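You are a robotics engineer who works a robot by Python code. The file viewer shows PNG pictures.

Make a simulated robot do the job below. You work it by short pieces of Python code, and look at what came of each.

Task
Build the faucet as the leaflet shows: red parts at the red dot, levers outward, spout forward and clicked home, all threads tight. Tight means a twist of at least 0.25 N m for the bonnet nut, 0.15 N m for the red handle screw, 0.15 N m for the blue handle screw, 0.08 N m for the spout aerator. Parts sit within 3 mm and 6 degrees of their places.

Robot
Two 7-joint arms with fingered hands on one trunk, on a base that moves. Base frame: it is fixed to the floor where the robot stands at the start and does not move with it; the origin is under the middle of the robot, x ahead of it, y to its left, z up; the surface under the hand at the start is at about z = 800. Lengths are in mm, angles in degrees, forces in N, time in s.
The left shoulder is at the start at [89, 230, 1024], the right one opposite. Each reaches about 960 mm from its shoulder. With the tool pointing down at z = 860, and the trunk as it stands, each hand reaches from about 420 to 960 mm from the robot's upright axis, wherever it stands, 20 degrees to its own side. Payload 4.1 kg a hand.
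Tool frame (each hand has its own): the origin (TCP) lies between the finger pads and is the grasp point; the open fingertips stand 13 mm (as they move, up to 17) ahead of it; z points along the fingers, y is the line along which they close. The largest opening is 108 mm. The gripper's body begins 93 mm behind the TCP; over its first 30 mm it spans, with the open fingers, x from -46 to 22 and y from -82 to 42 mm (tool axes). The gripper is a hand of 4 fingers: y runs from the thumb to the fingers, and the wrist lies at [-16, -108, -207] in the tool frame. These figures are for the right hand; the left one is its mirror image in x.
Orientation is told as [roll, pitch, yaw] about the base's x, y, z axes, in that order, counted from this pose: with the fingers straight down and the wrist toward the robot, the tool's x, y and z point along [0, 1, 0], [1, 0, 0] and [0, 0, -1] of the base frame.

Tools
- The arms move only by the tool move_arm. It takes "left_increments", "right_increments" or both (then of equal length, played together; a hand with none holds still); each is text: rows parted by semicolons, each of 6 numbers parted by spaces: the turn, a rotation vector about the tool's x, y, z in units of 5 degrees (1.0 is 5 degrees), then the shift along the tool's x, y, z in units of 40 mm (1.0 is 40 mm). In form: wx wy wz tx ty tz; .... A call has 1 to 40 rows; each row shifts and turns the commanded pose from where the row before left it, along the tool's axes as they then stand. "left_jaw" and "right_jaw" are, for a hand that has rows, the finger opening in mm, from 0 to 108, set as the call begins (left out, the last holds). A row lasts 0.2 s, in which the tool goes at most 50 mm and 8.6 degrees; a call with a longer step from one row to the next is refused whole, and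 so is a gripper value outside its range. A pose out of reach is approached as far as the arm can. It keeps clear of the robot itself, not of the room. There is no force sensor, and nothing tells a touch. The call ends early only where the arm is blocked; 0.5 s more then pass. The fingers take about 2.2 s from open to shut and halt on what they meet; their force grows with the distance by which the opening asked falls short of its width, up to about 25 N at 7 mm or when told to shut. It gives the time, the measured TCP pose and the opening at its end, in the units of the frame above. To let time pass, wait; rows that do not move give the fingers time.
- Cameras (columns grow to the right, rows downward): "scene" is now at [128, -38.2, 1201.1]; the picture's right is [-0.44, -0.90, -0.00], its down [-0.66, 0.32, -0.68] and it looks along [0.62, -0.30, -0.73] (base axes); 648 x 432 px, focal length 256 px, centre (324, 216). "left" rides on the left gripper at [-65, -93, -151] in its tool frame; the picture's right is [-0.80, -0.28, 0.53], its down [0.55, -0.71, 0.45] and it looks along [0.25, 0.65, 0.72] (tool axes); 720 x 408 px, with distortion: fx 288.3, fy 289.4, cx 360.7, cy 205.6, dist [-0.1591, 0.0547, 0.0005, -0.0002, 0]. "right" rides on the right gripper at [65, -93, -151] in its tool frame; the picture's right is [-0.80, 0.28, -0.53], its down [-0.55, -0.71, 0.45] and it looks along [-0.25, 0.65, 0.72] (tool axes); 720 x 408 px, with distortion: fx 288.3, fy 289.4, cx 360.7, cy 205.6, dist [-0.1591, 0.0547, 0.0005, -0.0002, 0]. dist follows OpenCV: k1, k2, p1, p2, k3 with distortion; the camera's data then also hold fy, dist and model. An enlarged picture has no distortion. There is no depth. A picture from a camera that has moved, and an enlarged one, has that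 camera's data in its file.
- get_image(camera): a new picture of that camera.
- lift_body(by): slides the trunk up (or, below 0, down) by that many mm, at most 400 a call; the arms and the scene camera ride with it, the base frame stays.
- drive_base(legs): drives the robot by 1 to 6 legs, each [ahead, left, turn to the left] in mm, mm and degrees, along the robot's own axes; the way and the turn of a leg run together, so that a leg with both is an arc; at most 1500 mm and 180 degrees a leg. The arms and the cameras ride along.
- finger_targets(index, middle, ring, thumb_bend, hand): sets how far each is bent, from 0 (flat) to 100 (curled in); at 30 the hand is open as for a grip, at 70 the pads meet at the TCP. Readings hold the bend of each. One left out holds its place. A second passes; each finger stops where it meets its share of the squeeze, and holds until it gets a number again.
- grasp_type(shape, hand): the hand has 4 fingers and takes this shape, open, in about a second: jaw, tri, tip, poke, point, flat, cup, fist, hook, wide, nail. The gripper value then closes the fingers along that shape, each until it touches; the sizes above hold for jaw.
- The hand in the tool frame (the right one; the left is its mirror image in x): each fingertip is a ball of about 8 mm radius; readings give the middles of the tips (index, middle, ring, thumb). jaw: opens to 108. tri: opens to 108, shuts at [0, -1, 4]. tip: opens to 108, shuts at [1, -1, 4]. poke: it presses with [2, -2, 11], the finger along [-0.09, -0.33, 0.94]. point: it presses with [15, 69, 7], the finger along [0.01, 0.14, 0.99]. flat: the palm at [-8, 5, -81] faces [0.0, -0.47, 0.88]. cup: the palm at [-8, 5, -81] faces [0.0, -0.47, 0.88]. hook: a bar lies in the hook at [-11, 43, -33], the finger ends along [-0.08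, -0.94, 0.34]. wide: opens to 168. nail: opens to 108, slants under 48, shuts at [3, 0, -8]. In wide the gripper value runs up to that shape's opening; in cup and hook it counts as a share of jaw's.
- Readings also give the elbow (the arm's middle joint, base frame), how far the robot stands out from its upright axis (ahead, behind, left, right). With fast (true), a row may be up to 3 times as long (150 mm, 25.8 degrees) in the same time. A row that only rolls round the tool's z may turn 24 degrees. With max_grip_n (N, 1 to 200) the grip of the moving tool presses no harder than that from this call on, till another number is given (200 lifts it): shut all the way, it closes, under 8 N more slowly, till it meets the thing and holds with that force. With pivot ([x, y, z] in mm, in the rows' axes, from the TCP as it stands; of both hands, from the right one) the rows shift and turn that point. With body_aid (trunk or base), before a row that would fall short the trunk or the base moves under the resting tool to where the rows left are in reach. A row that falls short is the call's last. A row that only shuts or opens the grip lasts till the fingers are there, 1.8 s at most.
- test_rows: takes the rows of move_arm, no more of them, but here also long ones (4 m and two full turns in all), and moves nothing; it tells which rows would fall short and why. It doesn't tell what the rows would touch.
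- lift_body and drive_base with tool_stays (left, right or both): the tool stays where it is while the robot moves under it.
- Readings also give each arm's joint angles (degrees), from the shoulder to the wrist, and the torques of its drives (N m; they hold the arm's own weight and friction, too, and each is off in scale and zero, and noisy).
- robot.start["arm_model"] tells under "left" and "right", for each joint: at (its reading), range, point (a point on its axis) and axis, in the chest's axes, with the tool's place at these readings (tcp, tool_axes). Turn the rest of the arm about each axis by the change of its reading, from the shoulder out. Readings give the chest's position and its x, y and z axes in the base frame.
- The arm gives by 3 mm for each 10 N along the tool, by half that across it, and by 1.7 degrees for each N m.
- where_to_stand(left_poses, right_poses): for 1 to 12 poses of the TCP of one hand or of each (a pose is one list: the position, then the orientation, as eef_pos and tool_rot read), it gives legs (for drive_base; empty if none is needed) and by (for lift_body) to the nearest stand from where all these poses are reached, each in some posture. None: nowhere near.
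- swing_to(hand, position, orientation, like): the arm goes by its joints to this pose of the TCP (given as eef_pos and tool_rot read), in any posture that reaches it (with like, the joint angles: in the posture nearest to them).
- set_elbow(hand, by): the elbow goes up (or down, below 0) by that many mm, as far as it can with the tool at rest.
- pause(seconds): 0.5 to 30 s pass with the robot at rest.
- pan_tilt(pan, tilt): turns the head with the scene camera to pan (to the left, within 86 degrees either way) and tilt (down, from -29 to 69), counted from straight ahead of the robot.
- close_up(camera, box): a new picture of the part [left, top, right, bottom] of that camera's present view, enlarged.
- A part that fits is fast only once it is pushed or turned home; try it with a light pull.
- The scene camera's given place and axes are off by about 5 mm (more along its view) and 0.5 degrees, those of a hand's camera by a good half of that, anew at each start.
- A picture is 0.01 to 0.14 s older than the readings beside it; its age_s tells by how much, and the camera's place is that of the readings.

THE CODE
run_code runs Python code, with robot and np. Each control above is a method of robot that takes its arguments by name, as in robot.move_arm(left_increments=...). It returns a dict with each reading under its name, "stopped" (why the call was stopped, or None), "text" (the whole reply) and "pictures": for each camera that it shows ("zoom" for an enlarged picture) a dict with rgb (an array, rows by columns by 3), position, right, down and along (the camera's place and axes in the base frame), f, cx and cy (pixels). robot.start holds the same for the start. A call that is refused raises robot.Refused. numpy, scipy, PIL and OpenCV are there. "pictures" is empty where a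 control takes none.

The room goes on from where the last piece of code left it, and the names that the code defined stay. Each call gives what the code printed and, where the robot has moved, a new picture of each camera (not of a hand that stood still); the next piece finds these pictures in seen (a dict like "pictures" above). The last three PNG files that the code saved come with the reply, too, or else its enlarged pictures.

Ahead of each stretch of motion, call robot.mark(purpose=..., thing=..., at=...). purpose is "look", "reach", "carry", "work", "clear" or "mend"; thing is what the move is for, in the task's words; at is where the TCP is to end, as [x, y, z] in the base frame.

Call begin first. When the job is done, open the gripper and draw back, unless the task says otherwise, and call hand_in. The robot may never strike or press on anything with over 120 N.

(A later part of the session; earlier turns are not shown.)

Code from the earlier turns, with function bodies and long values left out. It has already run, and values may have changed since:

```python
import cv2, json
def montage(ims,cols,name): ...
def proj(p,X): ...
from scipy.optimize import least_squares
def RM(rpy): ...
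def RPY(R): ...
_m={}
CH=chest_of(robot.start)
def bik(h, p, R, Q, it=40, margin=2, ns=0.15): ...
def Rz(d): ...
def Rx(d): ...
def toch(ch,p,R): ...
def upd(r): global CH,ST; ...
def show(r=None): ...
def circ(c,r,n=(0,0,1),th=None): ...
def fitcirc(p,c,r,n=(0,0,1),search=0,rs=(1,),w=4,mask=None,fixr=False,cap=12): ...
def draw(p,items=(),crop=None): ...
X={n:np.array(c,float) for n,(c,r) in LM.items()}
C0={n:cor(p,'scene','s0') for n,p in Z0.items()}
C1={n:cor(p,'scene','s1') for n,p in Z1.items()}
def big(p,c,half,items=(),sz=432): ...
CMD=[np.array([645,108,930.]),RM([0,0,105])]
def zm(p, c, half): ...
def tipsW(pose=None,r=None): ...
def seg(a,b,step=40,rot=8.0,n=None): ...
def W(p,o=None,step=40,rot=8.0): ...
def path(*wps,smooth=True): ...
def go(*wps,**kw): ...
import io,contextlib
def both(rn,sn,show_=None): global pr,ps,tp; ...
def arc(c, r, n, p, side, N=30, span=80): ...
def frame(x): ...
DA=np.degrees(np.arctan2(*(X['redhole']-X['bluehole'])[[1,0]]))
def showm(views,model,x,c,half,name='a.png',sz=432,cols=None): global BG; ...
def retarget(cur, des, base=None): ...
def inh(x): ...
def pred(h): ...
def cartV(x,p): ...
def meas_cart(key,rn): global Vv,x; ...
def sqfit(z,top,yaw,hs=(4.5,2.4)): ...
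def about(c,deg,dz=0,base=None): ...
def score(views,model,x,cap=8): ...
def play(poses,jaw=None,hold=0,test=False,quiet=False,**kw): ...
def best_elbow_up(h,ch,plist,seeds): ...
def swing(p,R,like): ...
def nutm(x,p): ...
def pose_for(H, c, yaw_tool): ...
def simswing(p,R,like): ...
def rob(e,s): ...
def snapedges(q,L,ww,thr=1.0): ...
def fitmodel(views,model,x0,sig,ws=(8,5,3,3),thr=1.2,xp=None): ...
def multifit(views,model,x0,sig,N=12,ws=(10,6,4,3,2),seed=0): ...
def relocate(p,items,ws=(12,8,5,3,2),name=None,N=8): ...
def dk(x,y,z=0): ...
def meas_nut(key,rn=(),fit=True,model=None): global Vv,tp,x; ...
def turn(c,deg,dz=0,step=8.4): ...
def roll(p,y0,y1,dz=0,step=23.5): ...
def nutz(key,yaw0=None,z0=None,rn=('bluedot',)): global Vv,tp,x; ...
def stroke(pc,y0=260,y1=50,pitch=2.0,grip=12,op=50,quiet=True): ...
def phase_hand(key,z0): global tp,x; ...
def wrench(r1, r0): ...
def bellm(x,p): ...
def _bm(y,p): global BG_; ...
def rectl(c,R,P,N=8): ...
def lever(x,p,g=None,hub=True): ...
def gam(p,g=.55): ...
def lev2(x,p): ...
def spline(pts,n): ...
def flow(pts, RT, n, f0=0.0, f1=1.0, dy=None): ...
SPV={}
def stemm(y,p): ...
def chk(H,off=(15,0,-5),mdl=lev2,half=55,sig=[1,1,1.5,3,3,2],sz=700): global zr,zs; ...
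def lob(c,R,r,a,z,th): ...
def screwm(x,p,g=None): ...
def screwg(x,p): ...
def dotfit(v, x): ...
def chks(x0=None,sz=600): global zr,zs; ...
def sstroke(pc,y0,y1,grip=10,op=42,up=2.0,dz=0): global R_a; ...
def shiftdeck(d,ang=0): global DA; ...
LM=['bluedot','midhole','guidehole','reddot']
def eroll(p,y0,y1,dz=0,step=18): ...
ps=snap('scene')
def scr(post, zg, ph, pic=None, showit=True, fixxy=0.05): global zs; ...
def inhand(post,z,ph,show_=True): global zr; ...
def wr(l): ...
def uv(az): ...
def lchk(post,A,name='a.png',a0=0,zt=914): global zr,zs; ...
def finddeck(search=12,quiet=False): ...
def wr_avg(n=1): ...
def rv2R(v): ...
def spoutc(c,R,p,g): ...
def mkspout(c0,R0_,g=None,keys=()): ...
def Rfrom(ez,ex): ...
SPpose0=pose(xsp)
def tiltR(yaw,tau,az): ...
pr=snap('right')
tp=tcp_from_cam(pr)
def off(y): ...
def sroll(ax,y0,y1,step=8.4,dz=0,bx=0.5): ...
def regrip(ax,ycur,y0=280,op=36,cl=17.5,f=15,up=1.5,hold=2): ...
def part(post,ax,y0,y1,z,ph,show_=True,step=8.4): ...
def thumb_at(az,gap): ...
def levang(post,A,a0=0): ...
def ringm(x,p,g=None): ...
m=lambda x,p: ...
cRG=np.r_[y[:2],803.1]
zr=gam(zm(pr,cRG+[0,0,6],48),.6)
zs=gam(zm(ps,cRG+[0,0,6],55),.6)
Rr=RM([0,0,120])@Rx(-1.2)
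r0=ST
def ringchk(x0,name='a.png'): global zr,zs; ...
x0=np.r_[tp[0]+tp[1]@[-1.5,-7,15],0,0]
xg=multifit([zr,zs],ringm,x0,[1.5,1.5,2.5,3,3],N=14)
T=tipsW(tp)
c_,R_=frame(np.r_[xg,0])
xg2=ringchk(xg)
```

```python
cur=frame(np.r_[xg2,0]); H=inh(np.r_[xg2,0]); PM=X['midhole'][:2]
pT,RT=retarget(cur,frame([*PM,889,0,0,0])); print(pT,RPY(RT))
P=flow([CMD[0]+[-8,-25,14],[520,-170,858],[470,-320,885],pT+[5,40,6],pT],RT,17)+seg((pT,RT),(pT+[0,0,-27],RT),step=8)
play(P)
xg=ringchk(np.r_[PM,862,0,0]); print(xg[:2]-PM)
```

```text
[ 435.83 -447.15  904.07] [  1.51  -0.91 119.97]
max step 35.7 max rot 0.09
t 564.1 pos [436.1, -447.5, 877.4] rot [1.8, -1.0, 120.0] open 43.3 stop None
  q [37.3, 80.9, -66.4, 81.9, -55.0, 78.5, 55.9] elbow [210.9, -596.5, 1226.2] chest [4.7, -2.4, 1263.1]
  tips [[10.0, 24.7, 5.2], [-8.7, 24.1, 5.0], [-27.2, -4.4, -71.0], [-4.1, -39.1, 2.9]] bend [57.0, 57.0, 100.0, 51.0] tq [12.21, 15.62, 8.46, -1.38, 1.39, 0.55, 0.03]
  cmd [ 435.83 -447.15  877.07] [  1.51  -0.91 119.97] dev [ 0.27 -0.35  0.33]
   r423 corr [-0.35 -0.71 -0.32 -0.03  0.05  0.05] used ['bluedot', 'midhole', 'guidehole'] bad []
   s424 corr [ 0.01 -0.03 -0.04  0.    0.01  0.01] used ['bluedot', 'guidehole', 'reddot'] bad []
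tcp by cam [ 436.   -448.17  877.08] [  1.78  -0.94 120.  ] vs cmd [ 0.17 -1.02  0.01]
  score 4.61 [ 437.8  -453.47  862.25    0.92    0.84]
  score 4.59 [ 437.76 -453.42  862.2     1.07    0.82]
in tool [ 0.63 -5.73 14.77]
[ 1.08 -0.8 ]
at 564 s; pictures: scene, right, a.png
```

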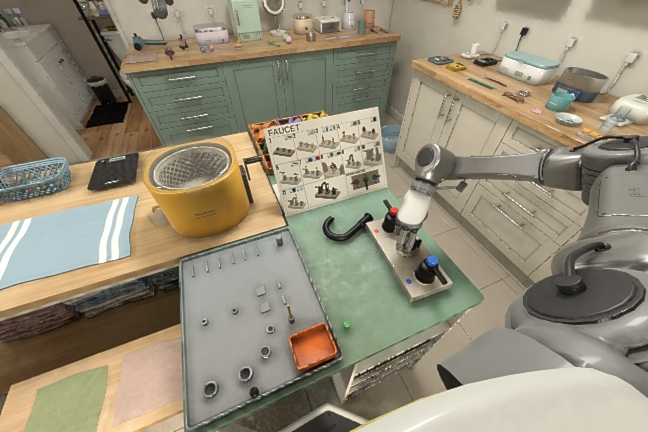

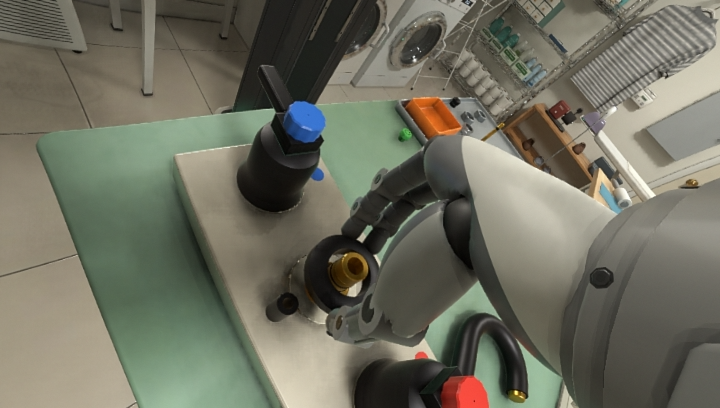

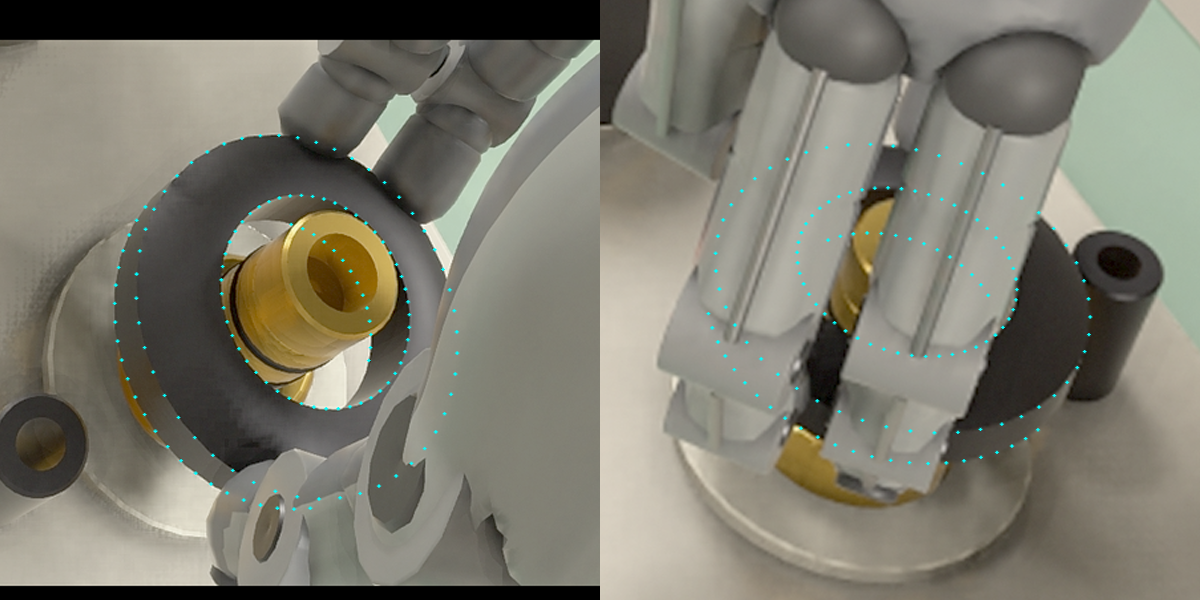

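```python
cur=frame(np.r_[xg,0]); r0=ST
a=retarget(cur,frame([*PM,849,0,0,0])); b=retarget(cur,frame([*PM,835.0,0,0,0]))
go(W(a[0],a[1],step=6),W(b[0],b[1],step=3)); print(wrench(ST,r0)[0])
xg=ringchk(np.r_[PM,835.5,0,0]); print(xg[:2]-PM)
```

```text
t 566.2 pos [434.2, -447.1, 848.9] rot [0.8, -1.2, 120.1] open 43.3 stop None
  q [35.3, 78.9, -66.6, 79.9, -55.1, 76.4, 53.2] elbow [212.0, -596.9, 1208.2] chest [4.5, -2.2, 1263.1]
  tips [[10.0, 24.7, 5.2], [-8.7, 24.1, 5.0], [-27.2, -4.4, -71.0], [-4.1, -39.1, 2.9]] bend [57.0, 57.0, 100.0, 50.0] tq [11.47, 16.09, 8.16, -1.42, 1.37, 0.5, -0.02]
  cmd [ 434.51 -446.56  849.87] [  0.3   -1.18 119.99] dev [-0.31 -0.54 -0.97]
[-0.85 -0.54 -0.51  0.17 -0.2  -0.1 ]
   r425 corr [ 0.71  0.59 -0.63 -0.06  0.1   0.06] used ['bluedot', 'midhole', 'guidehole'] bad []
   s426 corr [ 0.01  0.03 -0.    0.    0.    0.01] used ['bluedot', 'guidehole', 'reddot'] bad []
tcp by cam [ 434.29 -447.3   850.  ] [  0.76  -1.25 120.07] vs cmd [-0.22 -0.74  0.12]
  score 3.80 [ 436.36 -452.33  835.27   -0.71   -0.39]
  score 3.78 [ 436.39 -452.27  835.41   -0.9    -0.89]
in tool [ 0.54 -5.71 14.61]
[-0.36  0.33]
at 566 s; pictures: scene, right, a.png
```

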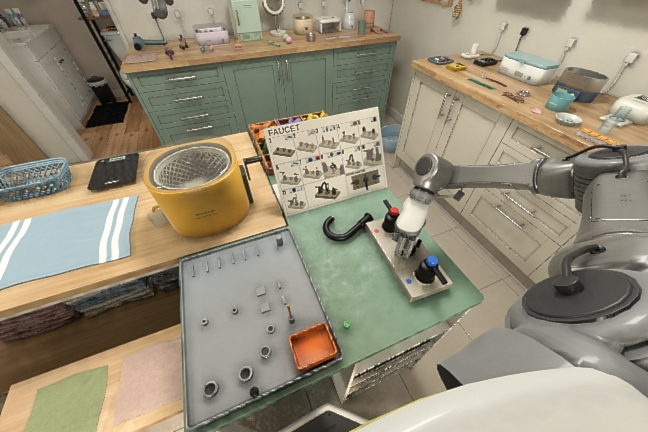

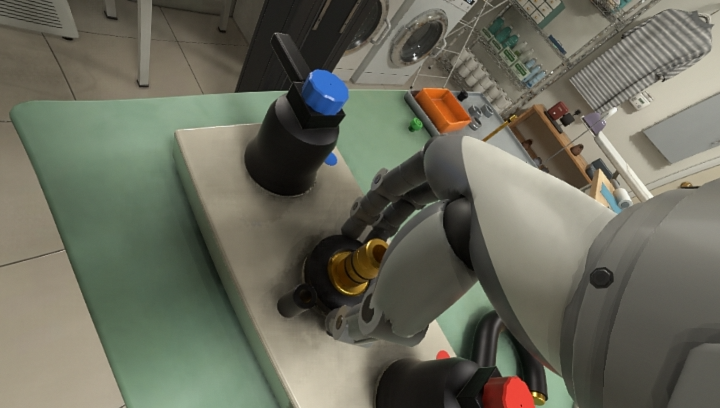

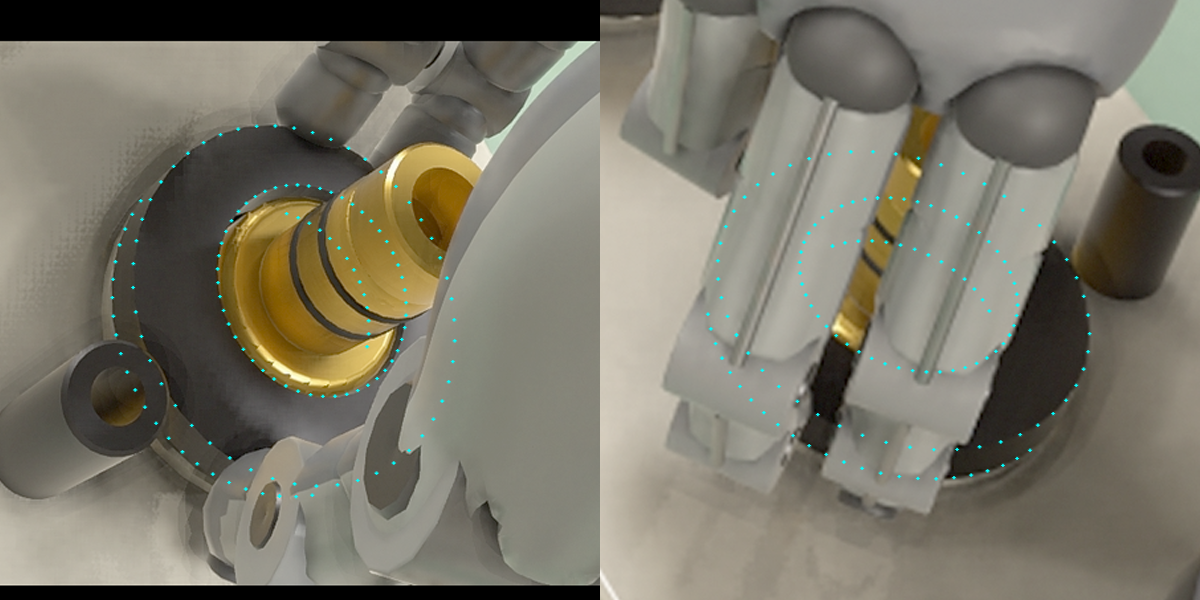

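```python
cg=np.array([326.4,-188.5,815.53]); zg=zm(ps,cg,22); f=fitcirc(zg,cg,7.7,search=6); print(f['c'],f['r'],f['n'])
p0=CMD[0].copy()
robot.mark(purpose='clear',thing='black ring',at=(p0+[0,0,55]).round(1).tolist())
play([tuple(CMD)]+path(W(p0+[0,0,10],step=10),W(p0+[0,1,52],122,step=22)),jaw=66,quiet=True)
robot.mark(purpose='reach',thing='green insert',at=[326.4,-188.5,816])
play(flow([[415,-395,925],[350,-245,895],[327,-192,855],[325.8,-188.3,836]],RM([0,0,185]),11,0,.85),jaw=30)
both(['bluedot','reddot','guidehole'],LM)
GV=[zm(pr,cg+[0,0,-8],20),zg,C0['green'],C1['green']]
zring=gam(zm(ps,np.r_[PM,850],45),.6); xg=multifit([zring],ringm,np.r_[PM,835.3,0,0],[1,1,.3,1,1],N=4); print(xg[:2]-PM)
montage([big(v,cg+[0,0,-8],17,[],450)['img'] for v in GV]+[big(zring,np.r_[PM,850],42,[np.concatenate(ringm(xg,zring))],450)['img']],3,'a.png')
```

```text
[ 326.33 -188.48  815.53] 7.685832324885956 67
max step 39.0 max rot 6.74
t 571.1 pos [325.2, -187.7, 837.2] rot [0.1, -0.1, -174.7] open 29.4 stop None
  q [50.5, 50.2, -79.5, 108.2, -86.1, 89.4, 60.9] elbow [350.9, -475.6, 1126.0] chest [5.9, -2.3, 1265.3]
  tips [[9.5, 22.3, 4.4], [-9.1, 23.0, 3.9], [-27.6, -9.3, -60.9], [-0.3, -24.0, 3.4]] bend [59.0, 59.0, 95.0, 59.0] tq [13.73, 6.11, 7.56, 1.84, 1.61, 0.42, 0.03]
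  cmd [ 325.8 -188.3  836. ] [   0.    0. -175.] dev [-0.6  0.6  1.2]
   r427 corr [ 1.52 -1.24  0.4   0.01 -0.06 -0.01] used ['bluedot'] bad []
   s428 corr [ 0.04 -0.04 -0.08  0.01  0.01  0.01] used ['bluedot', 'midhole', 'guidehole', 'reddot'] bad []
tcp by cam [ 326.9  -188.38  836.78] [   0.23   -0.08 -174.85] vs cmd [ 1.1  -0.08  0.78]
  score 6.46 [ 436.49 -452.85  835.25   -0.02   -0.06]
  score 6.46 [ 436.49 -452.84  835.25   -0.01   -0.08]
[-0.23 -0.18]
at 571 s; pictures: scene, right, a.png
```

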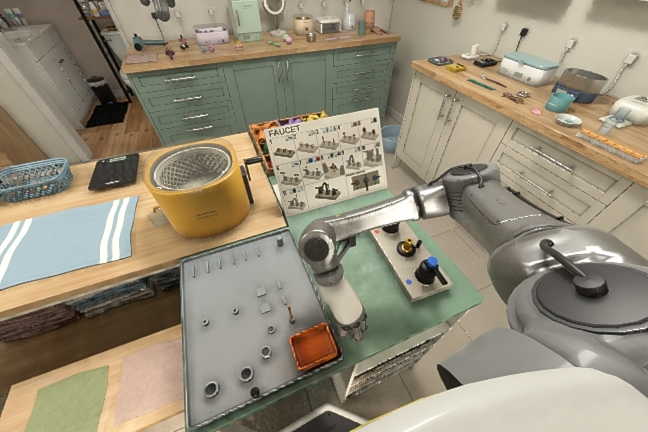

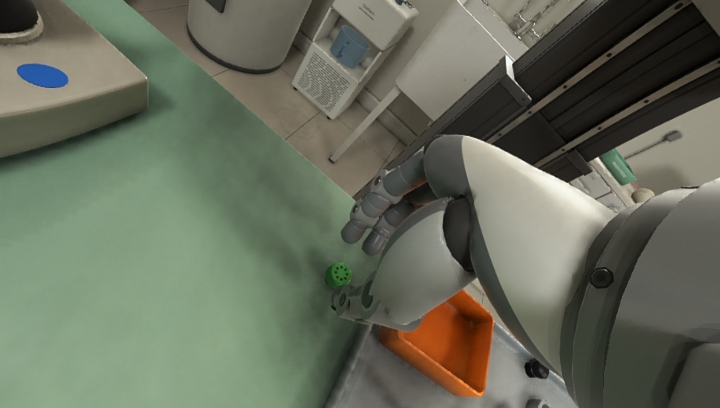

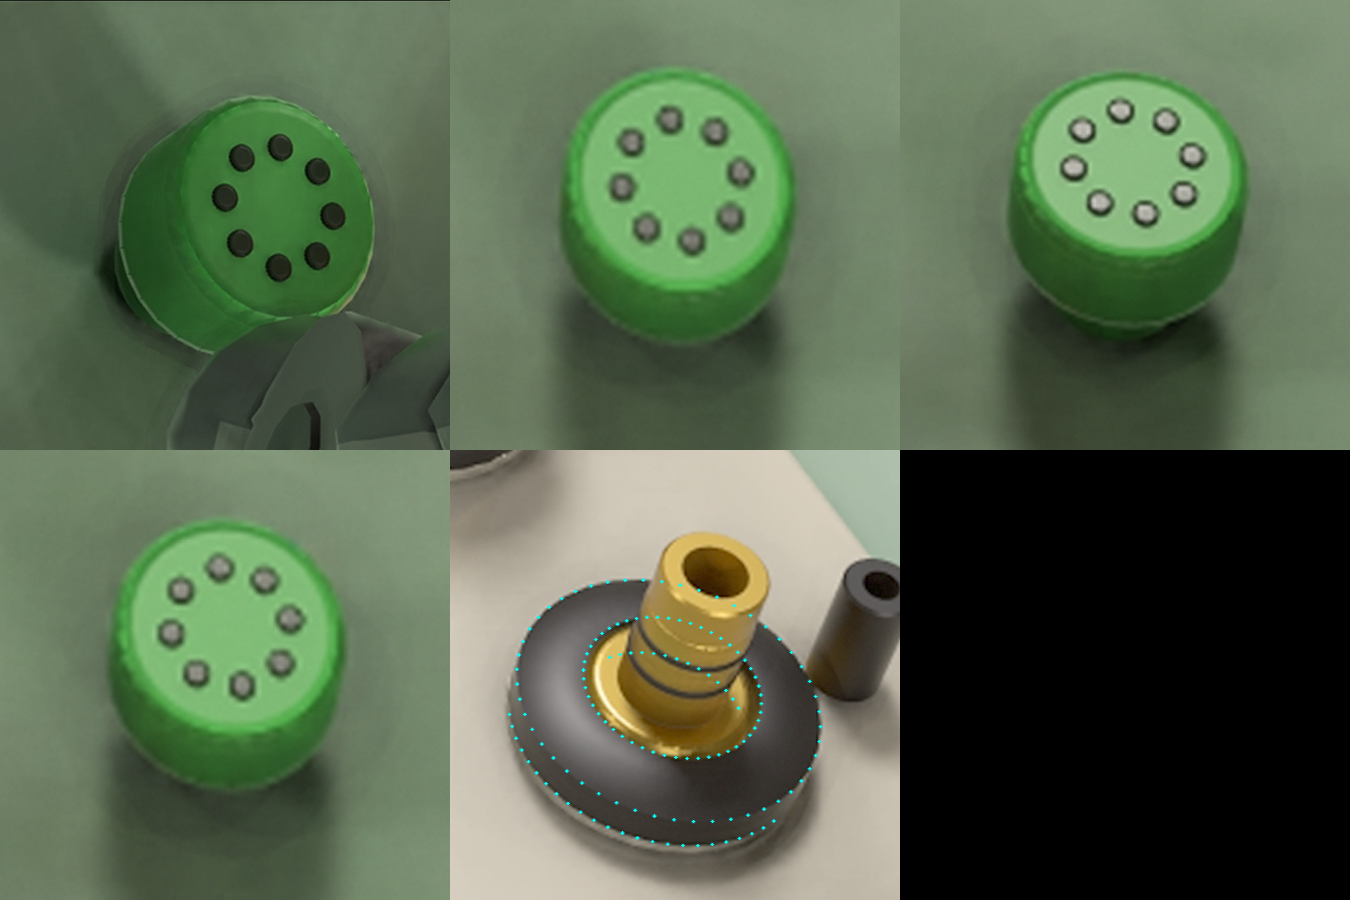

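```python
GG=dict(rd=4.6,r1=8.8,z1=1.3,r2=8.6,z2=9)
def greenm(x,p,g=None):
    g=g or GG; c,R=frame(x); n=R[:,2]; th=np.linspace(0,2*np.pi,10,endpoint=False)
    L=[circ(c+.2*n+g['rd']*(R@uv(45*k)),1.0,n,th) for k in range(8)]
    return L+[arc(c-g['z1']*n,g['r1'],n,p,-1,24,70),arc(c-g['z2']*n,g['r2'],n,p,1,24,65)]
mg=lambda x,p:greenm(x[:6],p,dict(zip(GG,x[6:])))
best=None
for ph in range(0,45,6):
    with contextlib.redirect_stdout(io.StringIO()): y=fitmodel(GV[1:],mg,np.r_[326.35,-188.5,815.5,0,0,ph,list(GG.values())],[.3,.3,.3,.1,.1,5,.2,.4,.6,.4,1],ws=(8,5,3,2))
    s=score(GV[1:],mg,y)
    if best is None or s>best[0]: best=(s,y)
print(best); y=best[1]; GG=dict(zip(GG,y[6:]))
xa=multifit([gam(GV[0],.7)],greenm,y[:6],[.8,.8,.4,.2,.2,2],N=8); print('in tool',inh(xa)[0],'by scene',(y[:3]-tp[0])@tp[1])
montage([big(v,cg+[0,0,-8],15,[np.concatenate(greenm(xx_,v))],400)['img'] for v,xx_ in zip(GV,(xa,y,y,y))],4,'a.png')
```

```text
(np.float64(7.750070785926206), array([ 326.65, -188.56,  815.39,    0.  ,    0.01,   25.67,    4.5 ,    7.74,    0.69,    8.52,    9.  ]))
  score 6.69 [ 327.24 -187.94  815.65   -0.05   -0.18   25.87]
  score 6.69 [ 327.24 -187.94  815.66   -0.05   -0.17   25.89]
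in tool [-0.5  -0.41 21.13] by scene [ 0.07  0.23 21.38]
at 571 s; pictures: a.png
```

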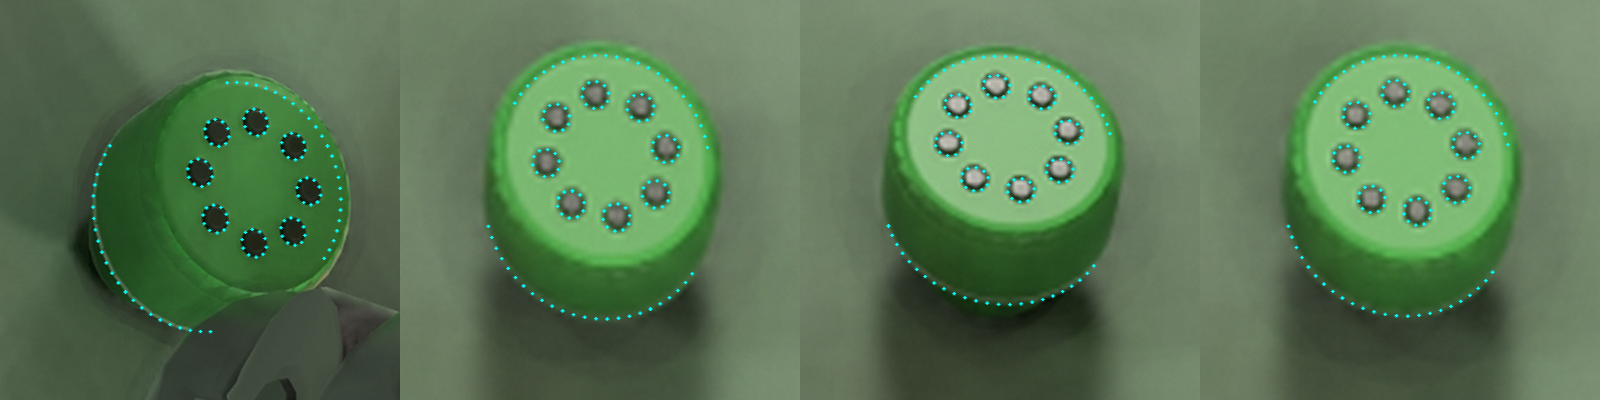

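```python
GG['r1']=8.75; GG['z1']=1.2
Rc=CMD[1]
go(W(CMD[0]+Rc@[-0.6,-0.6,21.0],step=7),quiet=True)
play([],jaw=9.5,hold=3,max_grip_n=6)
robot.mark(purpose='carry',thing='green insert',at=[*PM.round(1),890])
go(W(CMD[0]+[0,0,6],step=3),W(CMD[0]+[0,0,16],step=8))
both(['bluedot'],LM)
x0=np.r_[tp[0]+[0,0,-.3],0,0,y[5]]; zr=gam(zm(pr,x0[:3]+[0,0,-5],20),.7)
xa=multifit([zr],greenm,x0,[1,1,.7,4,4,8],N=14); print('in tool',inh(xa)[0])
showm([zr],greenm,xa,x0[:3]+[0,0,-5],19,sz=600)
```

```text
t 573.9 pos [325.8, -188.6, 817.3] rot [0.1, 0.0, -174.9] open 14.2 stop None
  q [49.2, 49.2, -80.3, 105.9, -87.7, 88.3, 59.3] elbow [346.4, -471.4, 1116.7] chest [5.7, -2.3, 1265.2]
  tips [[10.0, 12.7, 4.6], [-8.2, 12.8, 3.1], [-26.6, -6.5, -67.9], [0.1, -14.0, 1.7]] bend [66.0, 67.0, 100.0, 64.0] tq [14.19, 5.56, 7.24, 1.78, 1.53, 0.49, 0.02]
  cmd [ 326.35 -187.65  815.  ] [   0.    0. -175.] dev [-0.55 -0.95  2.3 ]
t 575.2 pos [326.2, -189.2, 831.3] rot [0.1, 0.0, -174.9] open 11.9 stop None
  q [50.2, 50.0, -79.6, 107.6, -86.5, 89.1, 60.5] elbow [352.4, -472.7, 1122.9] chest [5.8, -2.2, 1265.2]
  tips [[8.9, 12.7, 3.1], [-9.5, 11.4, 3.9], [-26.9, -4.3, -70.9], [0.5, -14.4, 2.6]] bend [66.0, 67.0, 100.0, 65.0] tq [13.76, 5.87, 6.96, 1.88, 1.48, 0.41, 0.03]
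  cmd [ 326.35 -187.65  831.  ] [   0.    0. -175.] dev [-0.15 -1.55  0.3 ]
   r429 corr [ 1.16 -0.53 -0.09 -0.   -0.03 -0.02] used ['bluedot'] bad []
   s430 corr [ 0.02 -0.03 -0.02  0.    0.    0.  ] used ['bluedot', 'midhole', 'guidehole', 'reddot'] bad []
tcp by cam [ 326.71 -188.84  831.04] [   0.21    0.02 -174.76] vs cmd [ 0.37 -1.19  0.04]
  score 3.54 [ 326.21 -188.4   831.13    9.87    5.29   24.88]
  score 3.03 [ 326.26 -189.44  831.26    8.99   -4.16   18.82]
in tool [-0.49  0.46 -0.09]
at 575 s; pictures: scene, right, a.png
```

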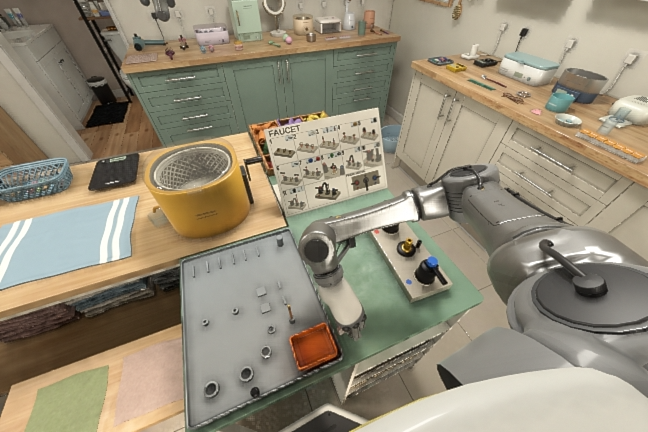

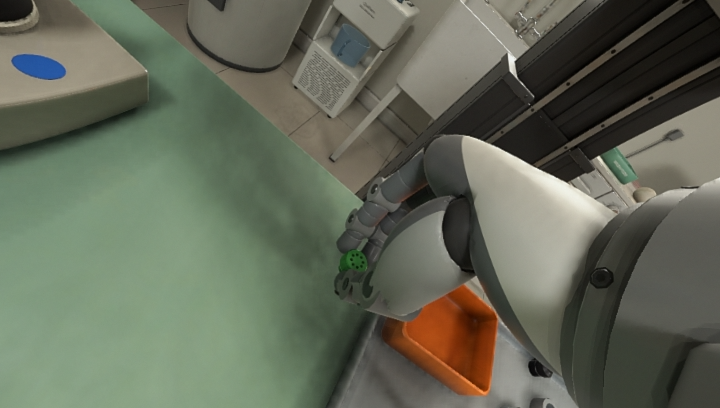

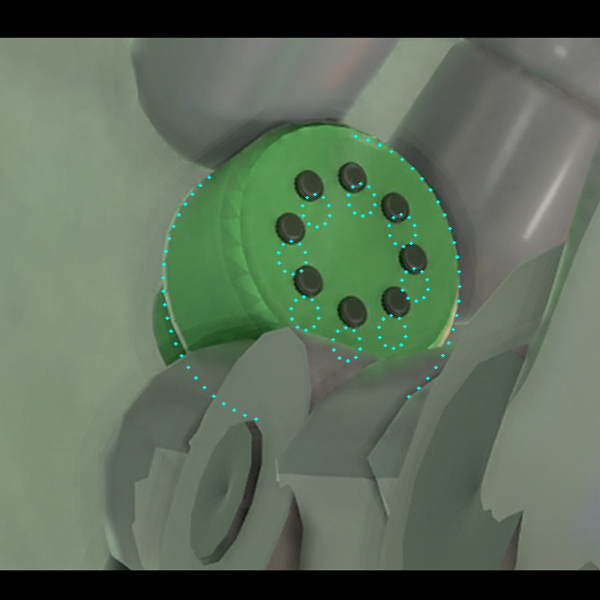

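```python
def gdots(v,c,half=9,sz=360):
    b=big(v,c,half,[],sz); im=b['rgb'].astype(np.float32); gr=im[...,1]-(im[...,0]+im[...,2])/2; gr=cv2.GaussianBlur(gr,(0,0),3)
    k=sz/2/half; bg=cv2.morphologyEx(gr,cv2.MORPH_CLOSE,cv2.getStructuringElement(cv2.MORPH_ELLIPSE,(int(3.2*k)|1,)*2)); d=bg-gr
    n,lab_,st,cen=cv2.connectedComponentsWithStats((d>.45*d.max()).astype(np.uint8)); out=[]
    for i in range(1,n):
        a=st[i,4]/k**2
        if .9<a<4.2 and max(st[i,2:4])/k<2.8: out.append(cen[i]+.5)
    return b,np.array(out)
def gfit(views,x0,sig=(1.5,1.5,1,6,6,30)):
    D=[gdots(v,x0[:3]) for v in views]; D=[d for d in D if len(d[1])>=3]; sig=np.array(sig,float); best=None
    def res(x):
        c,R=frame(x); P=np.array([c+.2*R[:,2]+4.5*(R@uv(45*k)) for k in range(8)]); e=[]
        for b,U in D:
            Q=proj(b,P); dd=U[:,None]-Q[None]; j=np.linalg.norm(dd,axis=2).argmin(1); e.append((dd[np.arange(len(U)),j]/1.0).ravel())
        return np.concatenate(e)
    for ph in range(0,45,9):
        for dx,dy in ((0,0),(1.5,0),(-1.5,0),(0,1.5),(0,-1.5)):
            s=least_squares(lambda x:np.r_[res(x),(x-x0)/sig],np.r_[x0[:3]+[dx,dy,0],x0[3:5],x0[5]-20+ph],loss='soft_l1',f_scale=2)
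            if best is None or s.cost<best.cost: best=s
    print('dots',[len(d[1]) for d in D],'rms %.2f'%np.sqrt((res(best.x)**2).mean()),best.x); return best.x
xa=gfit([zr],x0); xa=fitmodel([zr],greenm,xa,[.3,.3,.3,2,2,2],ws=(5,3,2)); print('in tool',inh(xa)[0]); H=inh(xa)
pT,RT=pose_for(H,[*PM,904],228); print(pT,RPY(RT))
if np.abs(xa[3:5]).max()<15:
    play(flow([[332,-205,870],[390,-340,915],pT+[-8,22,10],pT],RT,12,0,.9))
    both(LM,LM); x0=pred(H); print('pred',x0)
    zr=gam(zm(pr,x0[:3]+[0,0,-10],26),.8); zs=gam(zm(ps,x0[:3]+[0,0,-10],26),.8)
    x=gfit([zr,zs],x0); print('in tool',inh(x)[0])
    showm([zr,zs],greenm,x,x0[:3]+[0,0,-10],25,sz=600)
```

```text
dots [8] rms 0.18 [ 324.74 -189.27  831.2    -2.15   -0.91   23.57]
fit [ 324.69 -189.23  831.11   -1.34   -1.81   23.44] inl 109 of 119
in tool [ 0.21  2.05 -0.07]
[ 437.94 -451.01  903.87] [   1.9    -1.49 -132.02]
max step 39.0 max rot 3.99
t 578.1 pos [436.2, -451.6, 904.8] rot [1.6, -1.6, -132.0] open 11.9 stop None
  q [64.6, 76.2, -87.4, 102.1, -100.0, 100.4, -6.2] elbow [291.4, -561.3, 1272.0] chest [5.1, -2.9, 1258.9]
  tips [[8.9, 12.7, 3.1], [-9.5, 11.4, 3.9], [-26.9, -4.3, -70.9], [0.5, -14.4, 2.6]] bend [66.0, 67.0, 100.0, 65.0] tq [14.71, 9.13, 8.02, -1.46, 0.72, 0.95, 0.01]
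  cmd [ 437.94 -451.01  903.87] [   1.9    -1.49 -132.02] dev [-1.74 -0.59  0.93]
   r431 corr [-0.03  0.41 -0.08 -0.03  0.01  0.01] used ['bluedot', 'guidehole', 'reddot'] bad []
   s432 corr [ 0.03 -0.03 -0.03  0.    0.    0.  ] used ['bluedot', 'midhole', 'reddot'] bad []
tcp by cam [ 437.76 -451.53  904.65] [   1.55   -1.47 -132.06] vs cmd [-0.18 -0.53  0.78]
pred [ 436.54 -453.19  904.78    0.24   -0.24   66.15]
dots [9, 6] rms 24.23 [ 436.57 -453.16  904.67   -0.91    0.3    66.06]
in tool [0.2  2.   0.04]
at 578 s; pictures: scene, right, a.png
```

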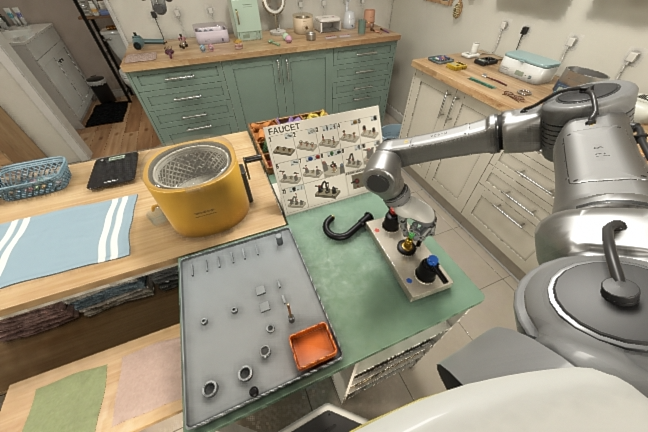

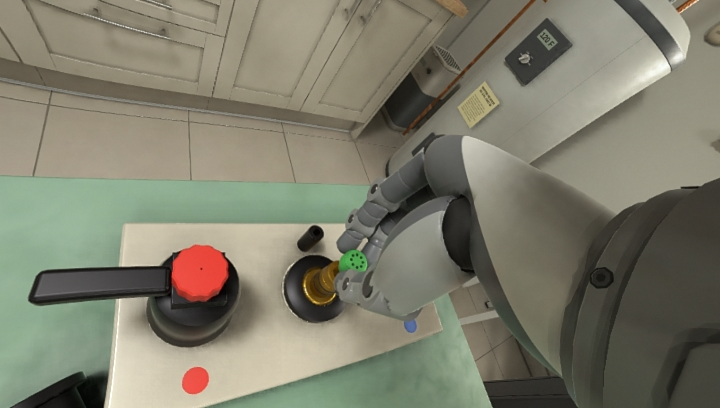

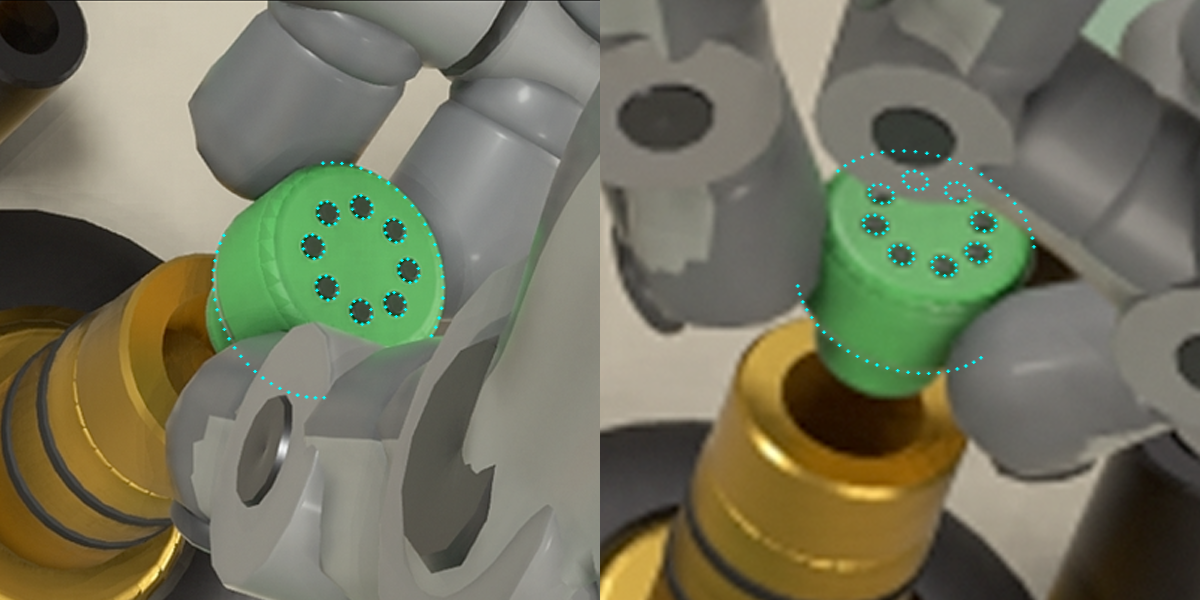

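```python
cur=frame(x); H=inh(x); r0=ST
a=retarget(cur,frame([*PM,900,0,0,x[5]])); b=retarget(cur,frame([*PM,890.4,0,0,x[5]]))
go(W(a[0],a[1],step=3),W(b[0],b[1],step=2.5)); print(wrench(ST,r0)[0])
both(LM,LM); x0=pred(H); print('pred',x0)
zr=gam(zm(pr,x0[:3]+[0,0,-10],26),.8); zs=gam(zm(ps,x0[:3]+[0,0,-10],26),.8)
x=gfit([zr,zs],x0); print('in tool',inh(x)[0])
showm([zr,zs],greenm,x,x0[:3]+[0,0,-10],25,sz=600)
```

```text
t 579.8 pos [439.0, -452.2, 894.3] rot [1.2, -1.9, -131.9] open 12.0 stop None
  q [63.7, 74.9, -87.7, 100.3, -100.5, 99.9, -6.8] elbow [296.5, -560.4, 1265.3] chest [3.5, -2.8, 1258.3]
  tips [[8.9, 12.7, 3.1], [-10.4, 10.4, 2.5], [-26.9, -4.3, -70.9], [0.5, -14.4, 2.6]] bend [66.0, 69.0, 100.0, 66.0] tq [12.43, 5.13, 6.72, -1.1, 0.98, -0.85, -0.16]
  cmd [ 438.08 -450.51  889.59] [   1.02   -1.87 -132.  ] dev [ 0.92 -1.69  4.71]
[  1.79   3.6  -10.63  -0.06   0.12  -0.09]
   r433 corr [ 1.26  0.5  -0.15 -0.05 -0.   -0.01] used ['bluedot', 'guidehole', 'reddot'] bad []
   s434 corr [-0.01 -0.01 -0.05  0.01  0.01  0.03] used ['bluedot', 'midhole', 'guidehole', 'reddot'] bad [('midhole', array([5., 5.])), ('guidehole', array([-5.4,  5.3]))]
tcp by cam [ 438.96 -451.42  893.19] [   1.26   -1.88 -132.06] vs cmd [ 0.89 -0.91  3.6 ]
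pred [ 437.78 -453.05  893.22   -0.42    0.42   66.06]
dots [8, 5] rms 0.91 [ 438.26 -452.64  893.35    5.04   -1.19   64.28]
in tool [ 0.3   1.37 -0.11]
at 580 s; pictures: scene, right, a.png
```

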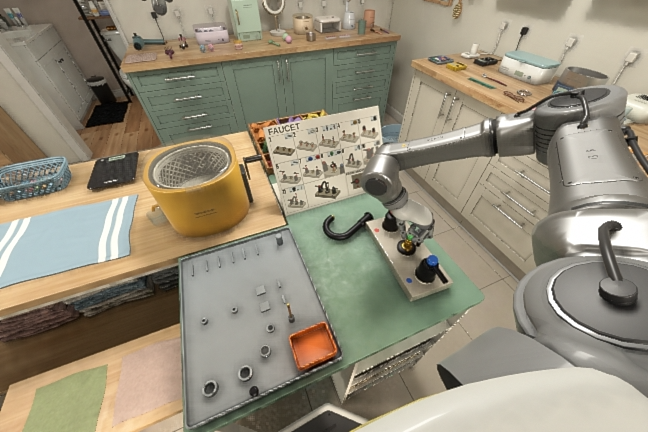

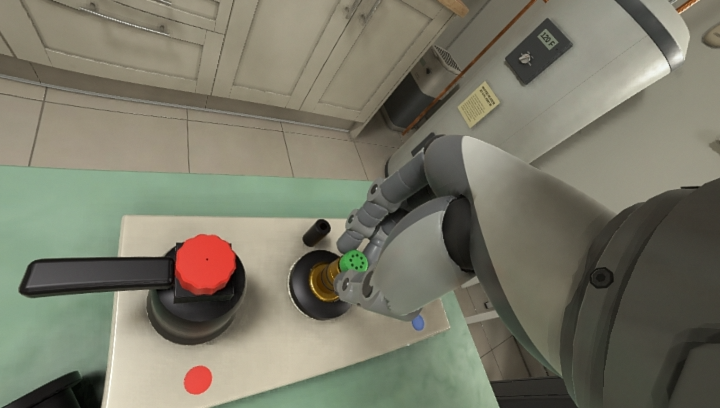

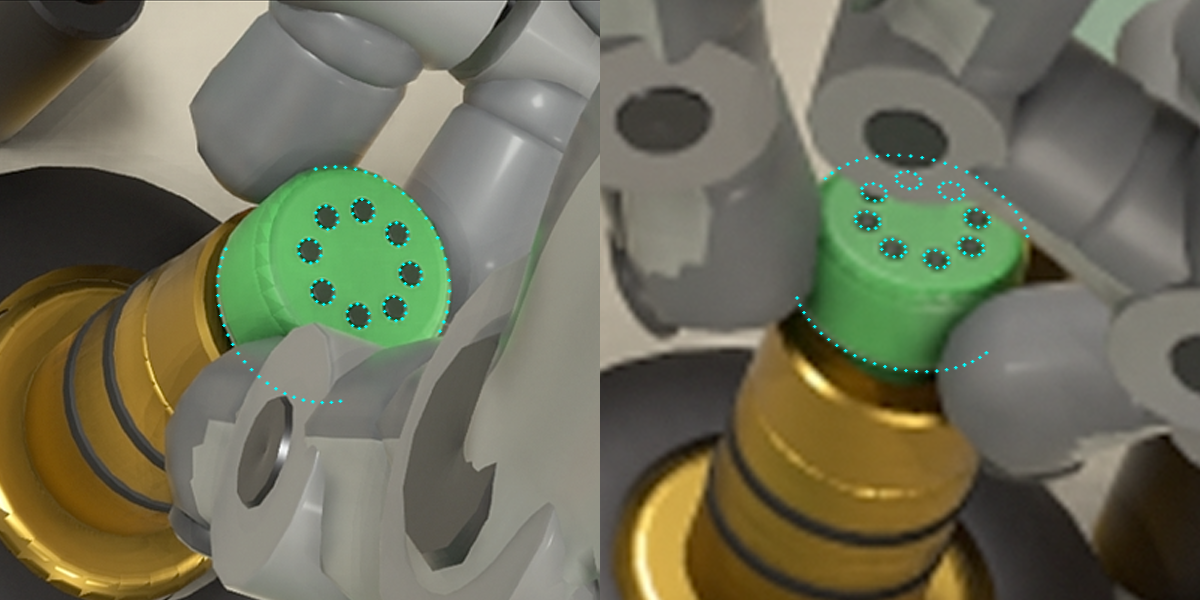

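```python
p0=CMD[0].copy()
play([(p0+[-0.5,0,3.2],CMD[1])],quiet=True)
robot.mark(purpose='clear',thing='green insert',at=(p0+[0,0,25]).round(1).tolist())
play([tuple(CMD),(p0+[-0.5,0,6],CMD[1]),(p0+[-0.5,0,14],CMD[1]),(p0+[-0.5,0,24],CMD[1])],jaw=30)
both(LM,LM); x0=np.r_[PM,890.5,0,0,x[5]]
zr=gam(zm(pr,x0[:3]+[0,0,-6],24),.8); zs=gam(zm(ps,x0[:3]+[0,0,-6],24),.8)
x=gfit([zr,zs],x0); print(x[:2]-PM)
showm([zr,zs],greenm,x,x0[:3]+[0,0,-6],22,sz=600)
```

```text
t 582.7 pos [438.6, -450.7, 915.1] rot [1.3, -1.8, -132.0] open 31.3 stop None
  q [65.2, 76.5, -86.9, 102.2, -99.3, 101.7, -6.9] elbow [291.5, -559.3, 1276.0] chest [5.2, -2.4, 1259.8]
  tips [[8.8, 22.4, 4.6], [-9.7, 21.8, 3.8], [-26.9, -6.7, -59.7], [-1.0, -23.0, 3.4]] bend [59.0, 59.0, 95.0, 58.0] tq [14.03, 8.25, 7.68, -1.9, 0.88, 0.9, -0.05]
  cmd [ 437.58 -450.51  913.59] [   1.02   -1.87 -132.  ] dev [ 1.02 -0.19  1.51]
   r435 corr [ 0.43 -0.81 -0.22  0.04 -0.05 -0.05] used ['guidehole', 'reddot'] bad []
   s436 corr [ 0.01  0.02 -0.    0.01  0.01  0.02] used ['bluedot', 'reddot'] bad []
tcp by cam [ 438.82 -450.38  914.3 ] [   1.28   -1.82 -131.99] vs cmd [1.24 0.13 0.71]
dots [9, 8] rms 16.59 [ 437.17 -452.61  889.61   -0.2    -0.08   66.05]
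[0.45 0.05]
at 583 s; pictures: scene, right, a.png
```

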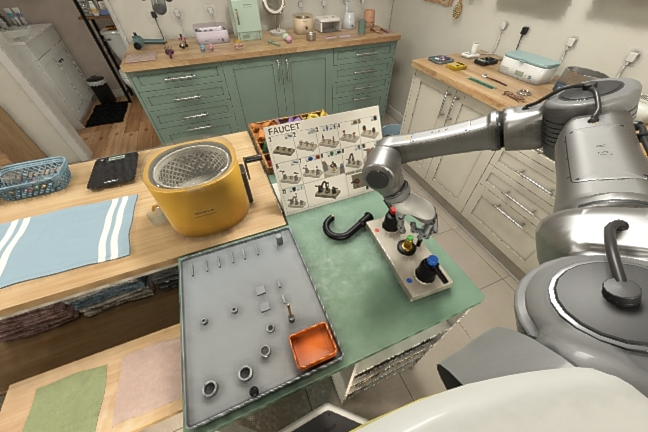

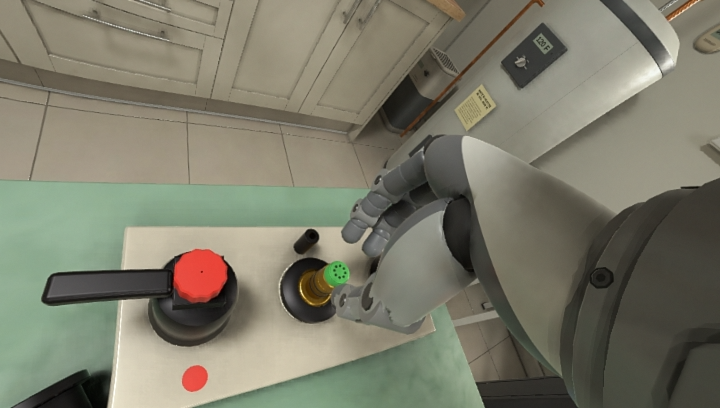

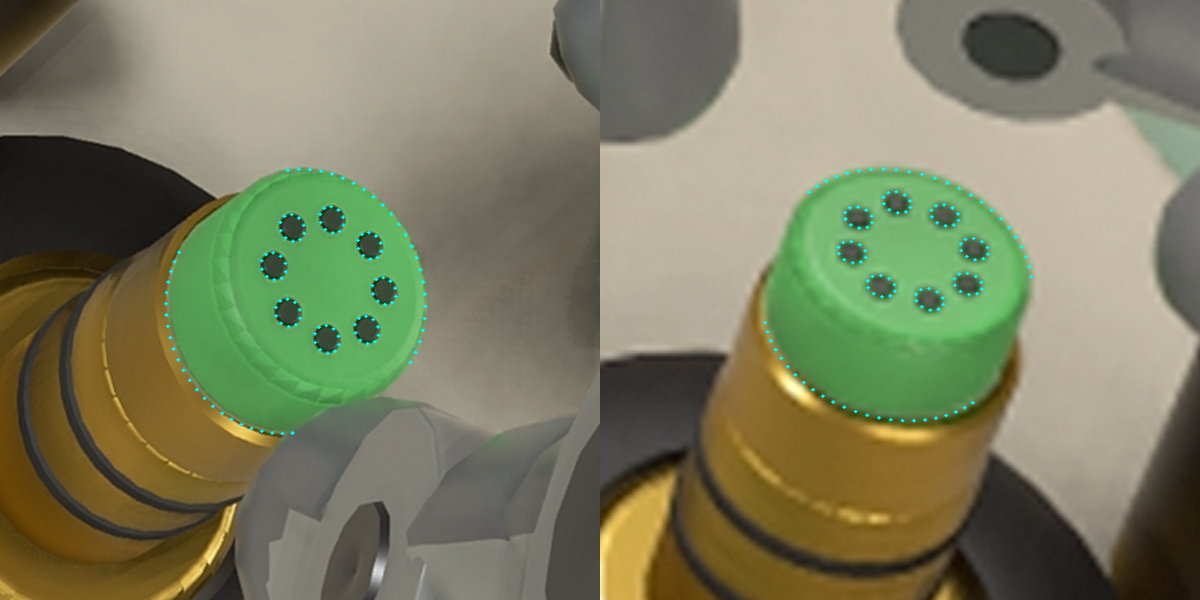

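```python
SPV['s3']=zm(ps,[630,-370,812],110)
V=[gam(SPV[k],.7) for k in ('s2','r2','r2b','r3','r3t')]
c0=np.array([609.5,-432.5,817.1]); R0_=Rz(3.6)@SPpose0[1]
m,pose=mkspout(c0,R0_)
xsp=multifit(V,m,np.zeros(6),[2,2,.3,.3,.3,1.5],N=8); cS,RS_=pose(xsp); print(cS,RS_.round(3))
m,pose=mkspout(cS,RS_); xs3=fitmodel([gam(SPV['s3'],.7)],m,np.zeros(6),[1,1,.2,.2,.2,1])
montage([draw(v,[np.concatenate(m(np.zeros(6),v))]) for v in V[:3]+[gam(SPV['s3'],.7)]],2,'a.png')
def graspS(al,h=70,dl=1.3):
    a=np.radians(al); z=np.array([0,np.cos(a),-np.sin(a)]); y=np.array([1.,0,0]); R=np.stack([np.cross(y,z),y,z],1)
    return np.array([0,-dl,h])-R@[0,0,4.0],R      # TCP pose in the spout's frame
RF=Rfrom([0,0,1],uv(DA+90)); cF=np.r_[PM,846.5]
rs=np.random.RandomState(0); rng=_m['right']['rng']
def allik(p,R,h='right',ch=None,n=60,mm=8):
    a,b=toch(ch or CH,p,R); r=_m[h]['rng']; Q,ok,mg,P=bik(h,np.tile(a,(n,1)),np.tile(b,(n,1,1)),rs.uniform(r[:,0],r[:,1],(n,7)),it=70)
    E=P[:,3]@(ch or CH)[1].T+(ch or CH)[0]; k=ok&(mg>mm); out=[]
    for q,g,e in sorted(zip(Q[k].tolist(),mg[k],E[k].tolist()),key=lambda t:-t[1]):
        if all(np.abs(np.array(q)-o[0]).max()>35 for o in out): out.append((np.array(q),g,np.array(e)))
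    return out
for al in (40,50,58):
    g,Rg=graspS(al)
    for nm,(c,R) in (('pick',(cS,RS_)),('place',(cF,RF))):
        p_,R_=c+R@g,R@Rg; print(al,nm,p_.round(0),RPY(R_).round(0))
        for q,mg,e in allik(p_,R_)[:5]: print('     ',q.round(0),round(mg),e.round(0))
```

```text
score 3.65 [ 0.15 -4.75  0.24 -0.29 -0.    1.24]
  score 3.44 [-0.21 -4.91  0.27 -0.85 -0.42  0.47]
[ 609.65 -437.25  817.34] [[ 0.95  0.   -0.32]
 [ 0.32 -0.05  0.95]
 [-0.01 -1.   -0.04]]
fit [ 0.16 -0.24 -0.05  0.04  0.1   0.09] inl 210 of 231
40 pick [ 587. -368.  818.] [-43.   1.  18.]
      [  4.  17. -16. 106. -21. -66.  -9.] 38 [ 128. -340.  893.]
      [ 23.  54. -60. 109.  -9. -74.  41.] 35 [ 220. -523. 1043.]
40 place [ 441. -453.  919.] [50.  0. 83.]
      [ 57.  68. -99.  53. -30. 101.  93.] 14 [ 309. -547. 1208.]
      [  48.   69.  -63.   69.  137. -104.  -59.] 11 [ 293. -555. 1195.]
50 pick [ 586. -368.  818.] [-53.   1.  18.]
      [  3.  19. -22. 102. -33. -64.  -2.] 42 [ 123. -351.  896.]
      [ 22.  50. -62. 106. -19. -79.  38.] 36 [ 222. -505. 1023.]
50 place [ 441. -453.  920.] [40.  0. 83.]
      [ 56.  74. -94.  63. -33.  91.  91.] 24 [ 282. -568. 1232.]
      [ 47.  75. -62.  79. 135. -94. -62.] 21 [ 266. -575. 1218.]
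58 pick [ 586. -368.  817.] [-61.   1.  18.]
      [  6.  27. -34.  99. -40. -68.  10.] 45 [ 138. -397.  916.]
      [ 28.  50. -73. 103. -23. -85.  42.] 30 [ 248. -501. 1035.]
      [ -1.  -0.   9. 112. 153.  49. 136.] 11 [  95. -243.  877.]
58 place [ 440. -453.  920.] [32.  0. 83.]
      [ 55.  79. -92.  71. -35.  83.  89.] 32 [ 258. -582. 1249.]
      [ 45.  79. -61.  87. 134. -86. -65.] 29 [ 243. -588. 1236.]
      [ 88.  20. 134.  89.  67. 105.  17.] 10 [ 473. -287. 1258.]
at 583 s; pictures: a.png
```

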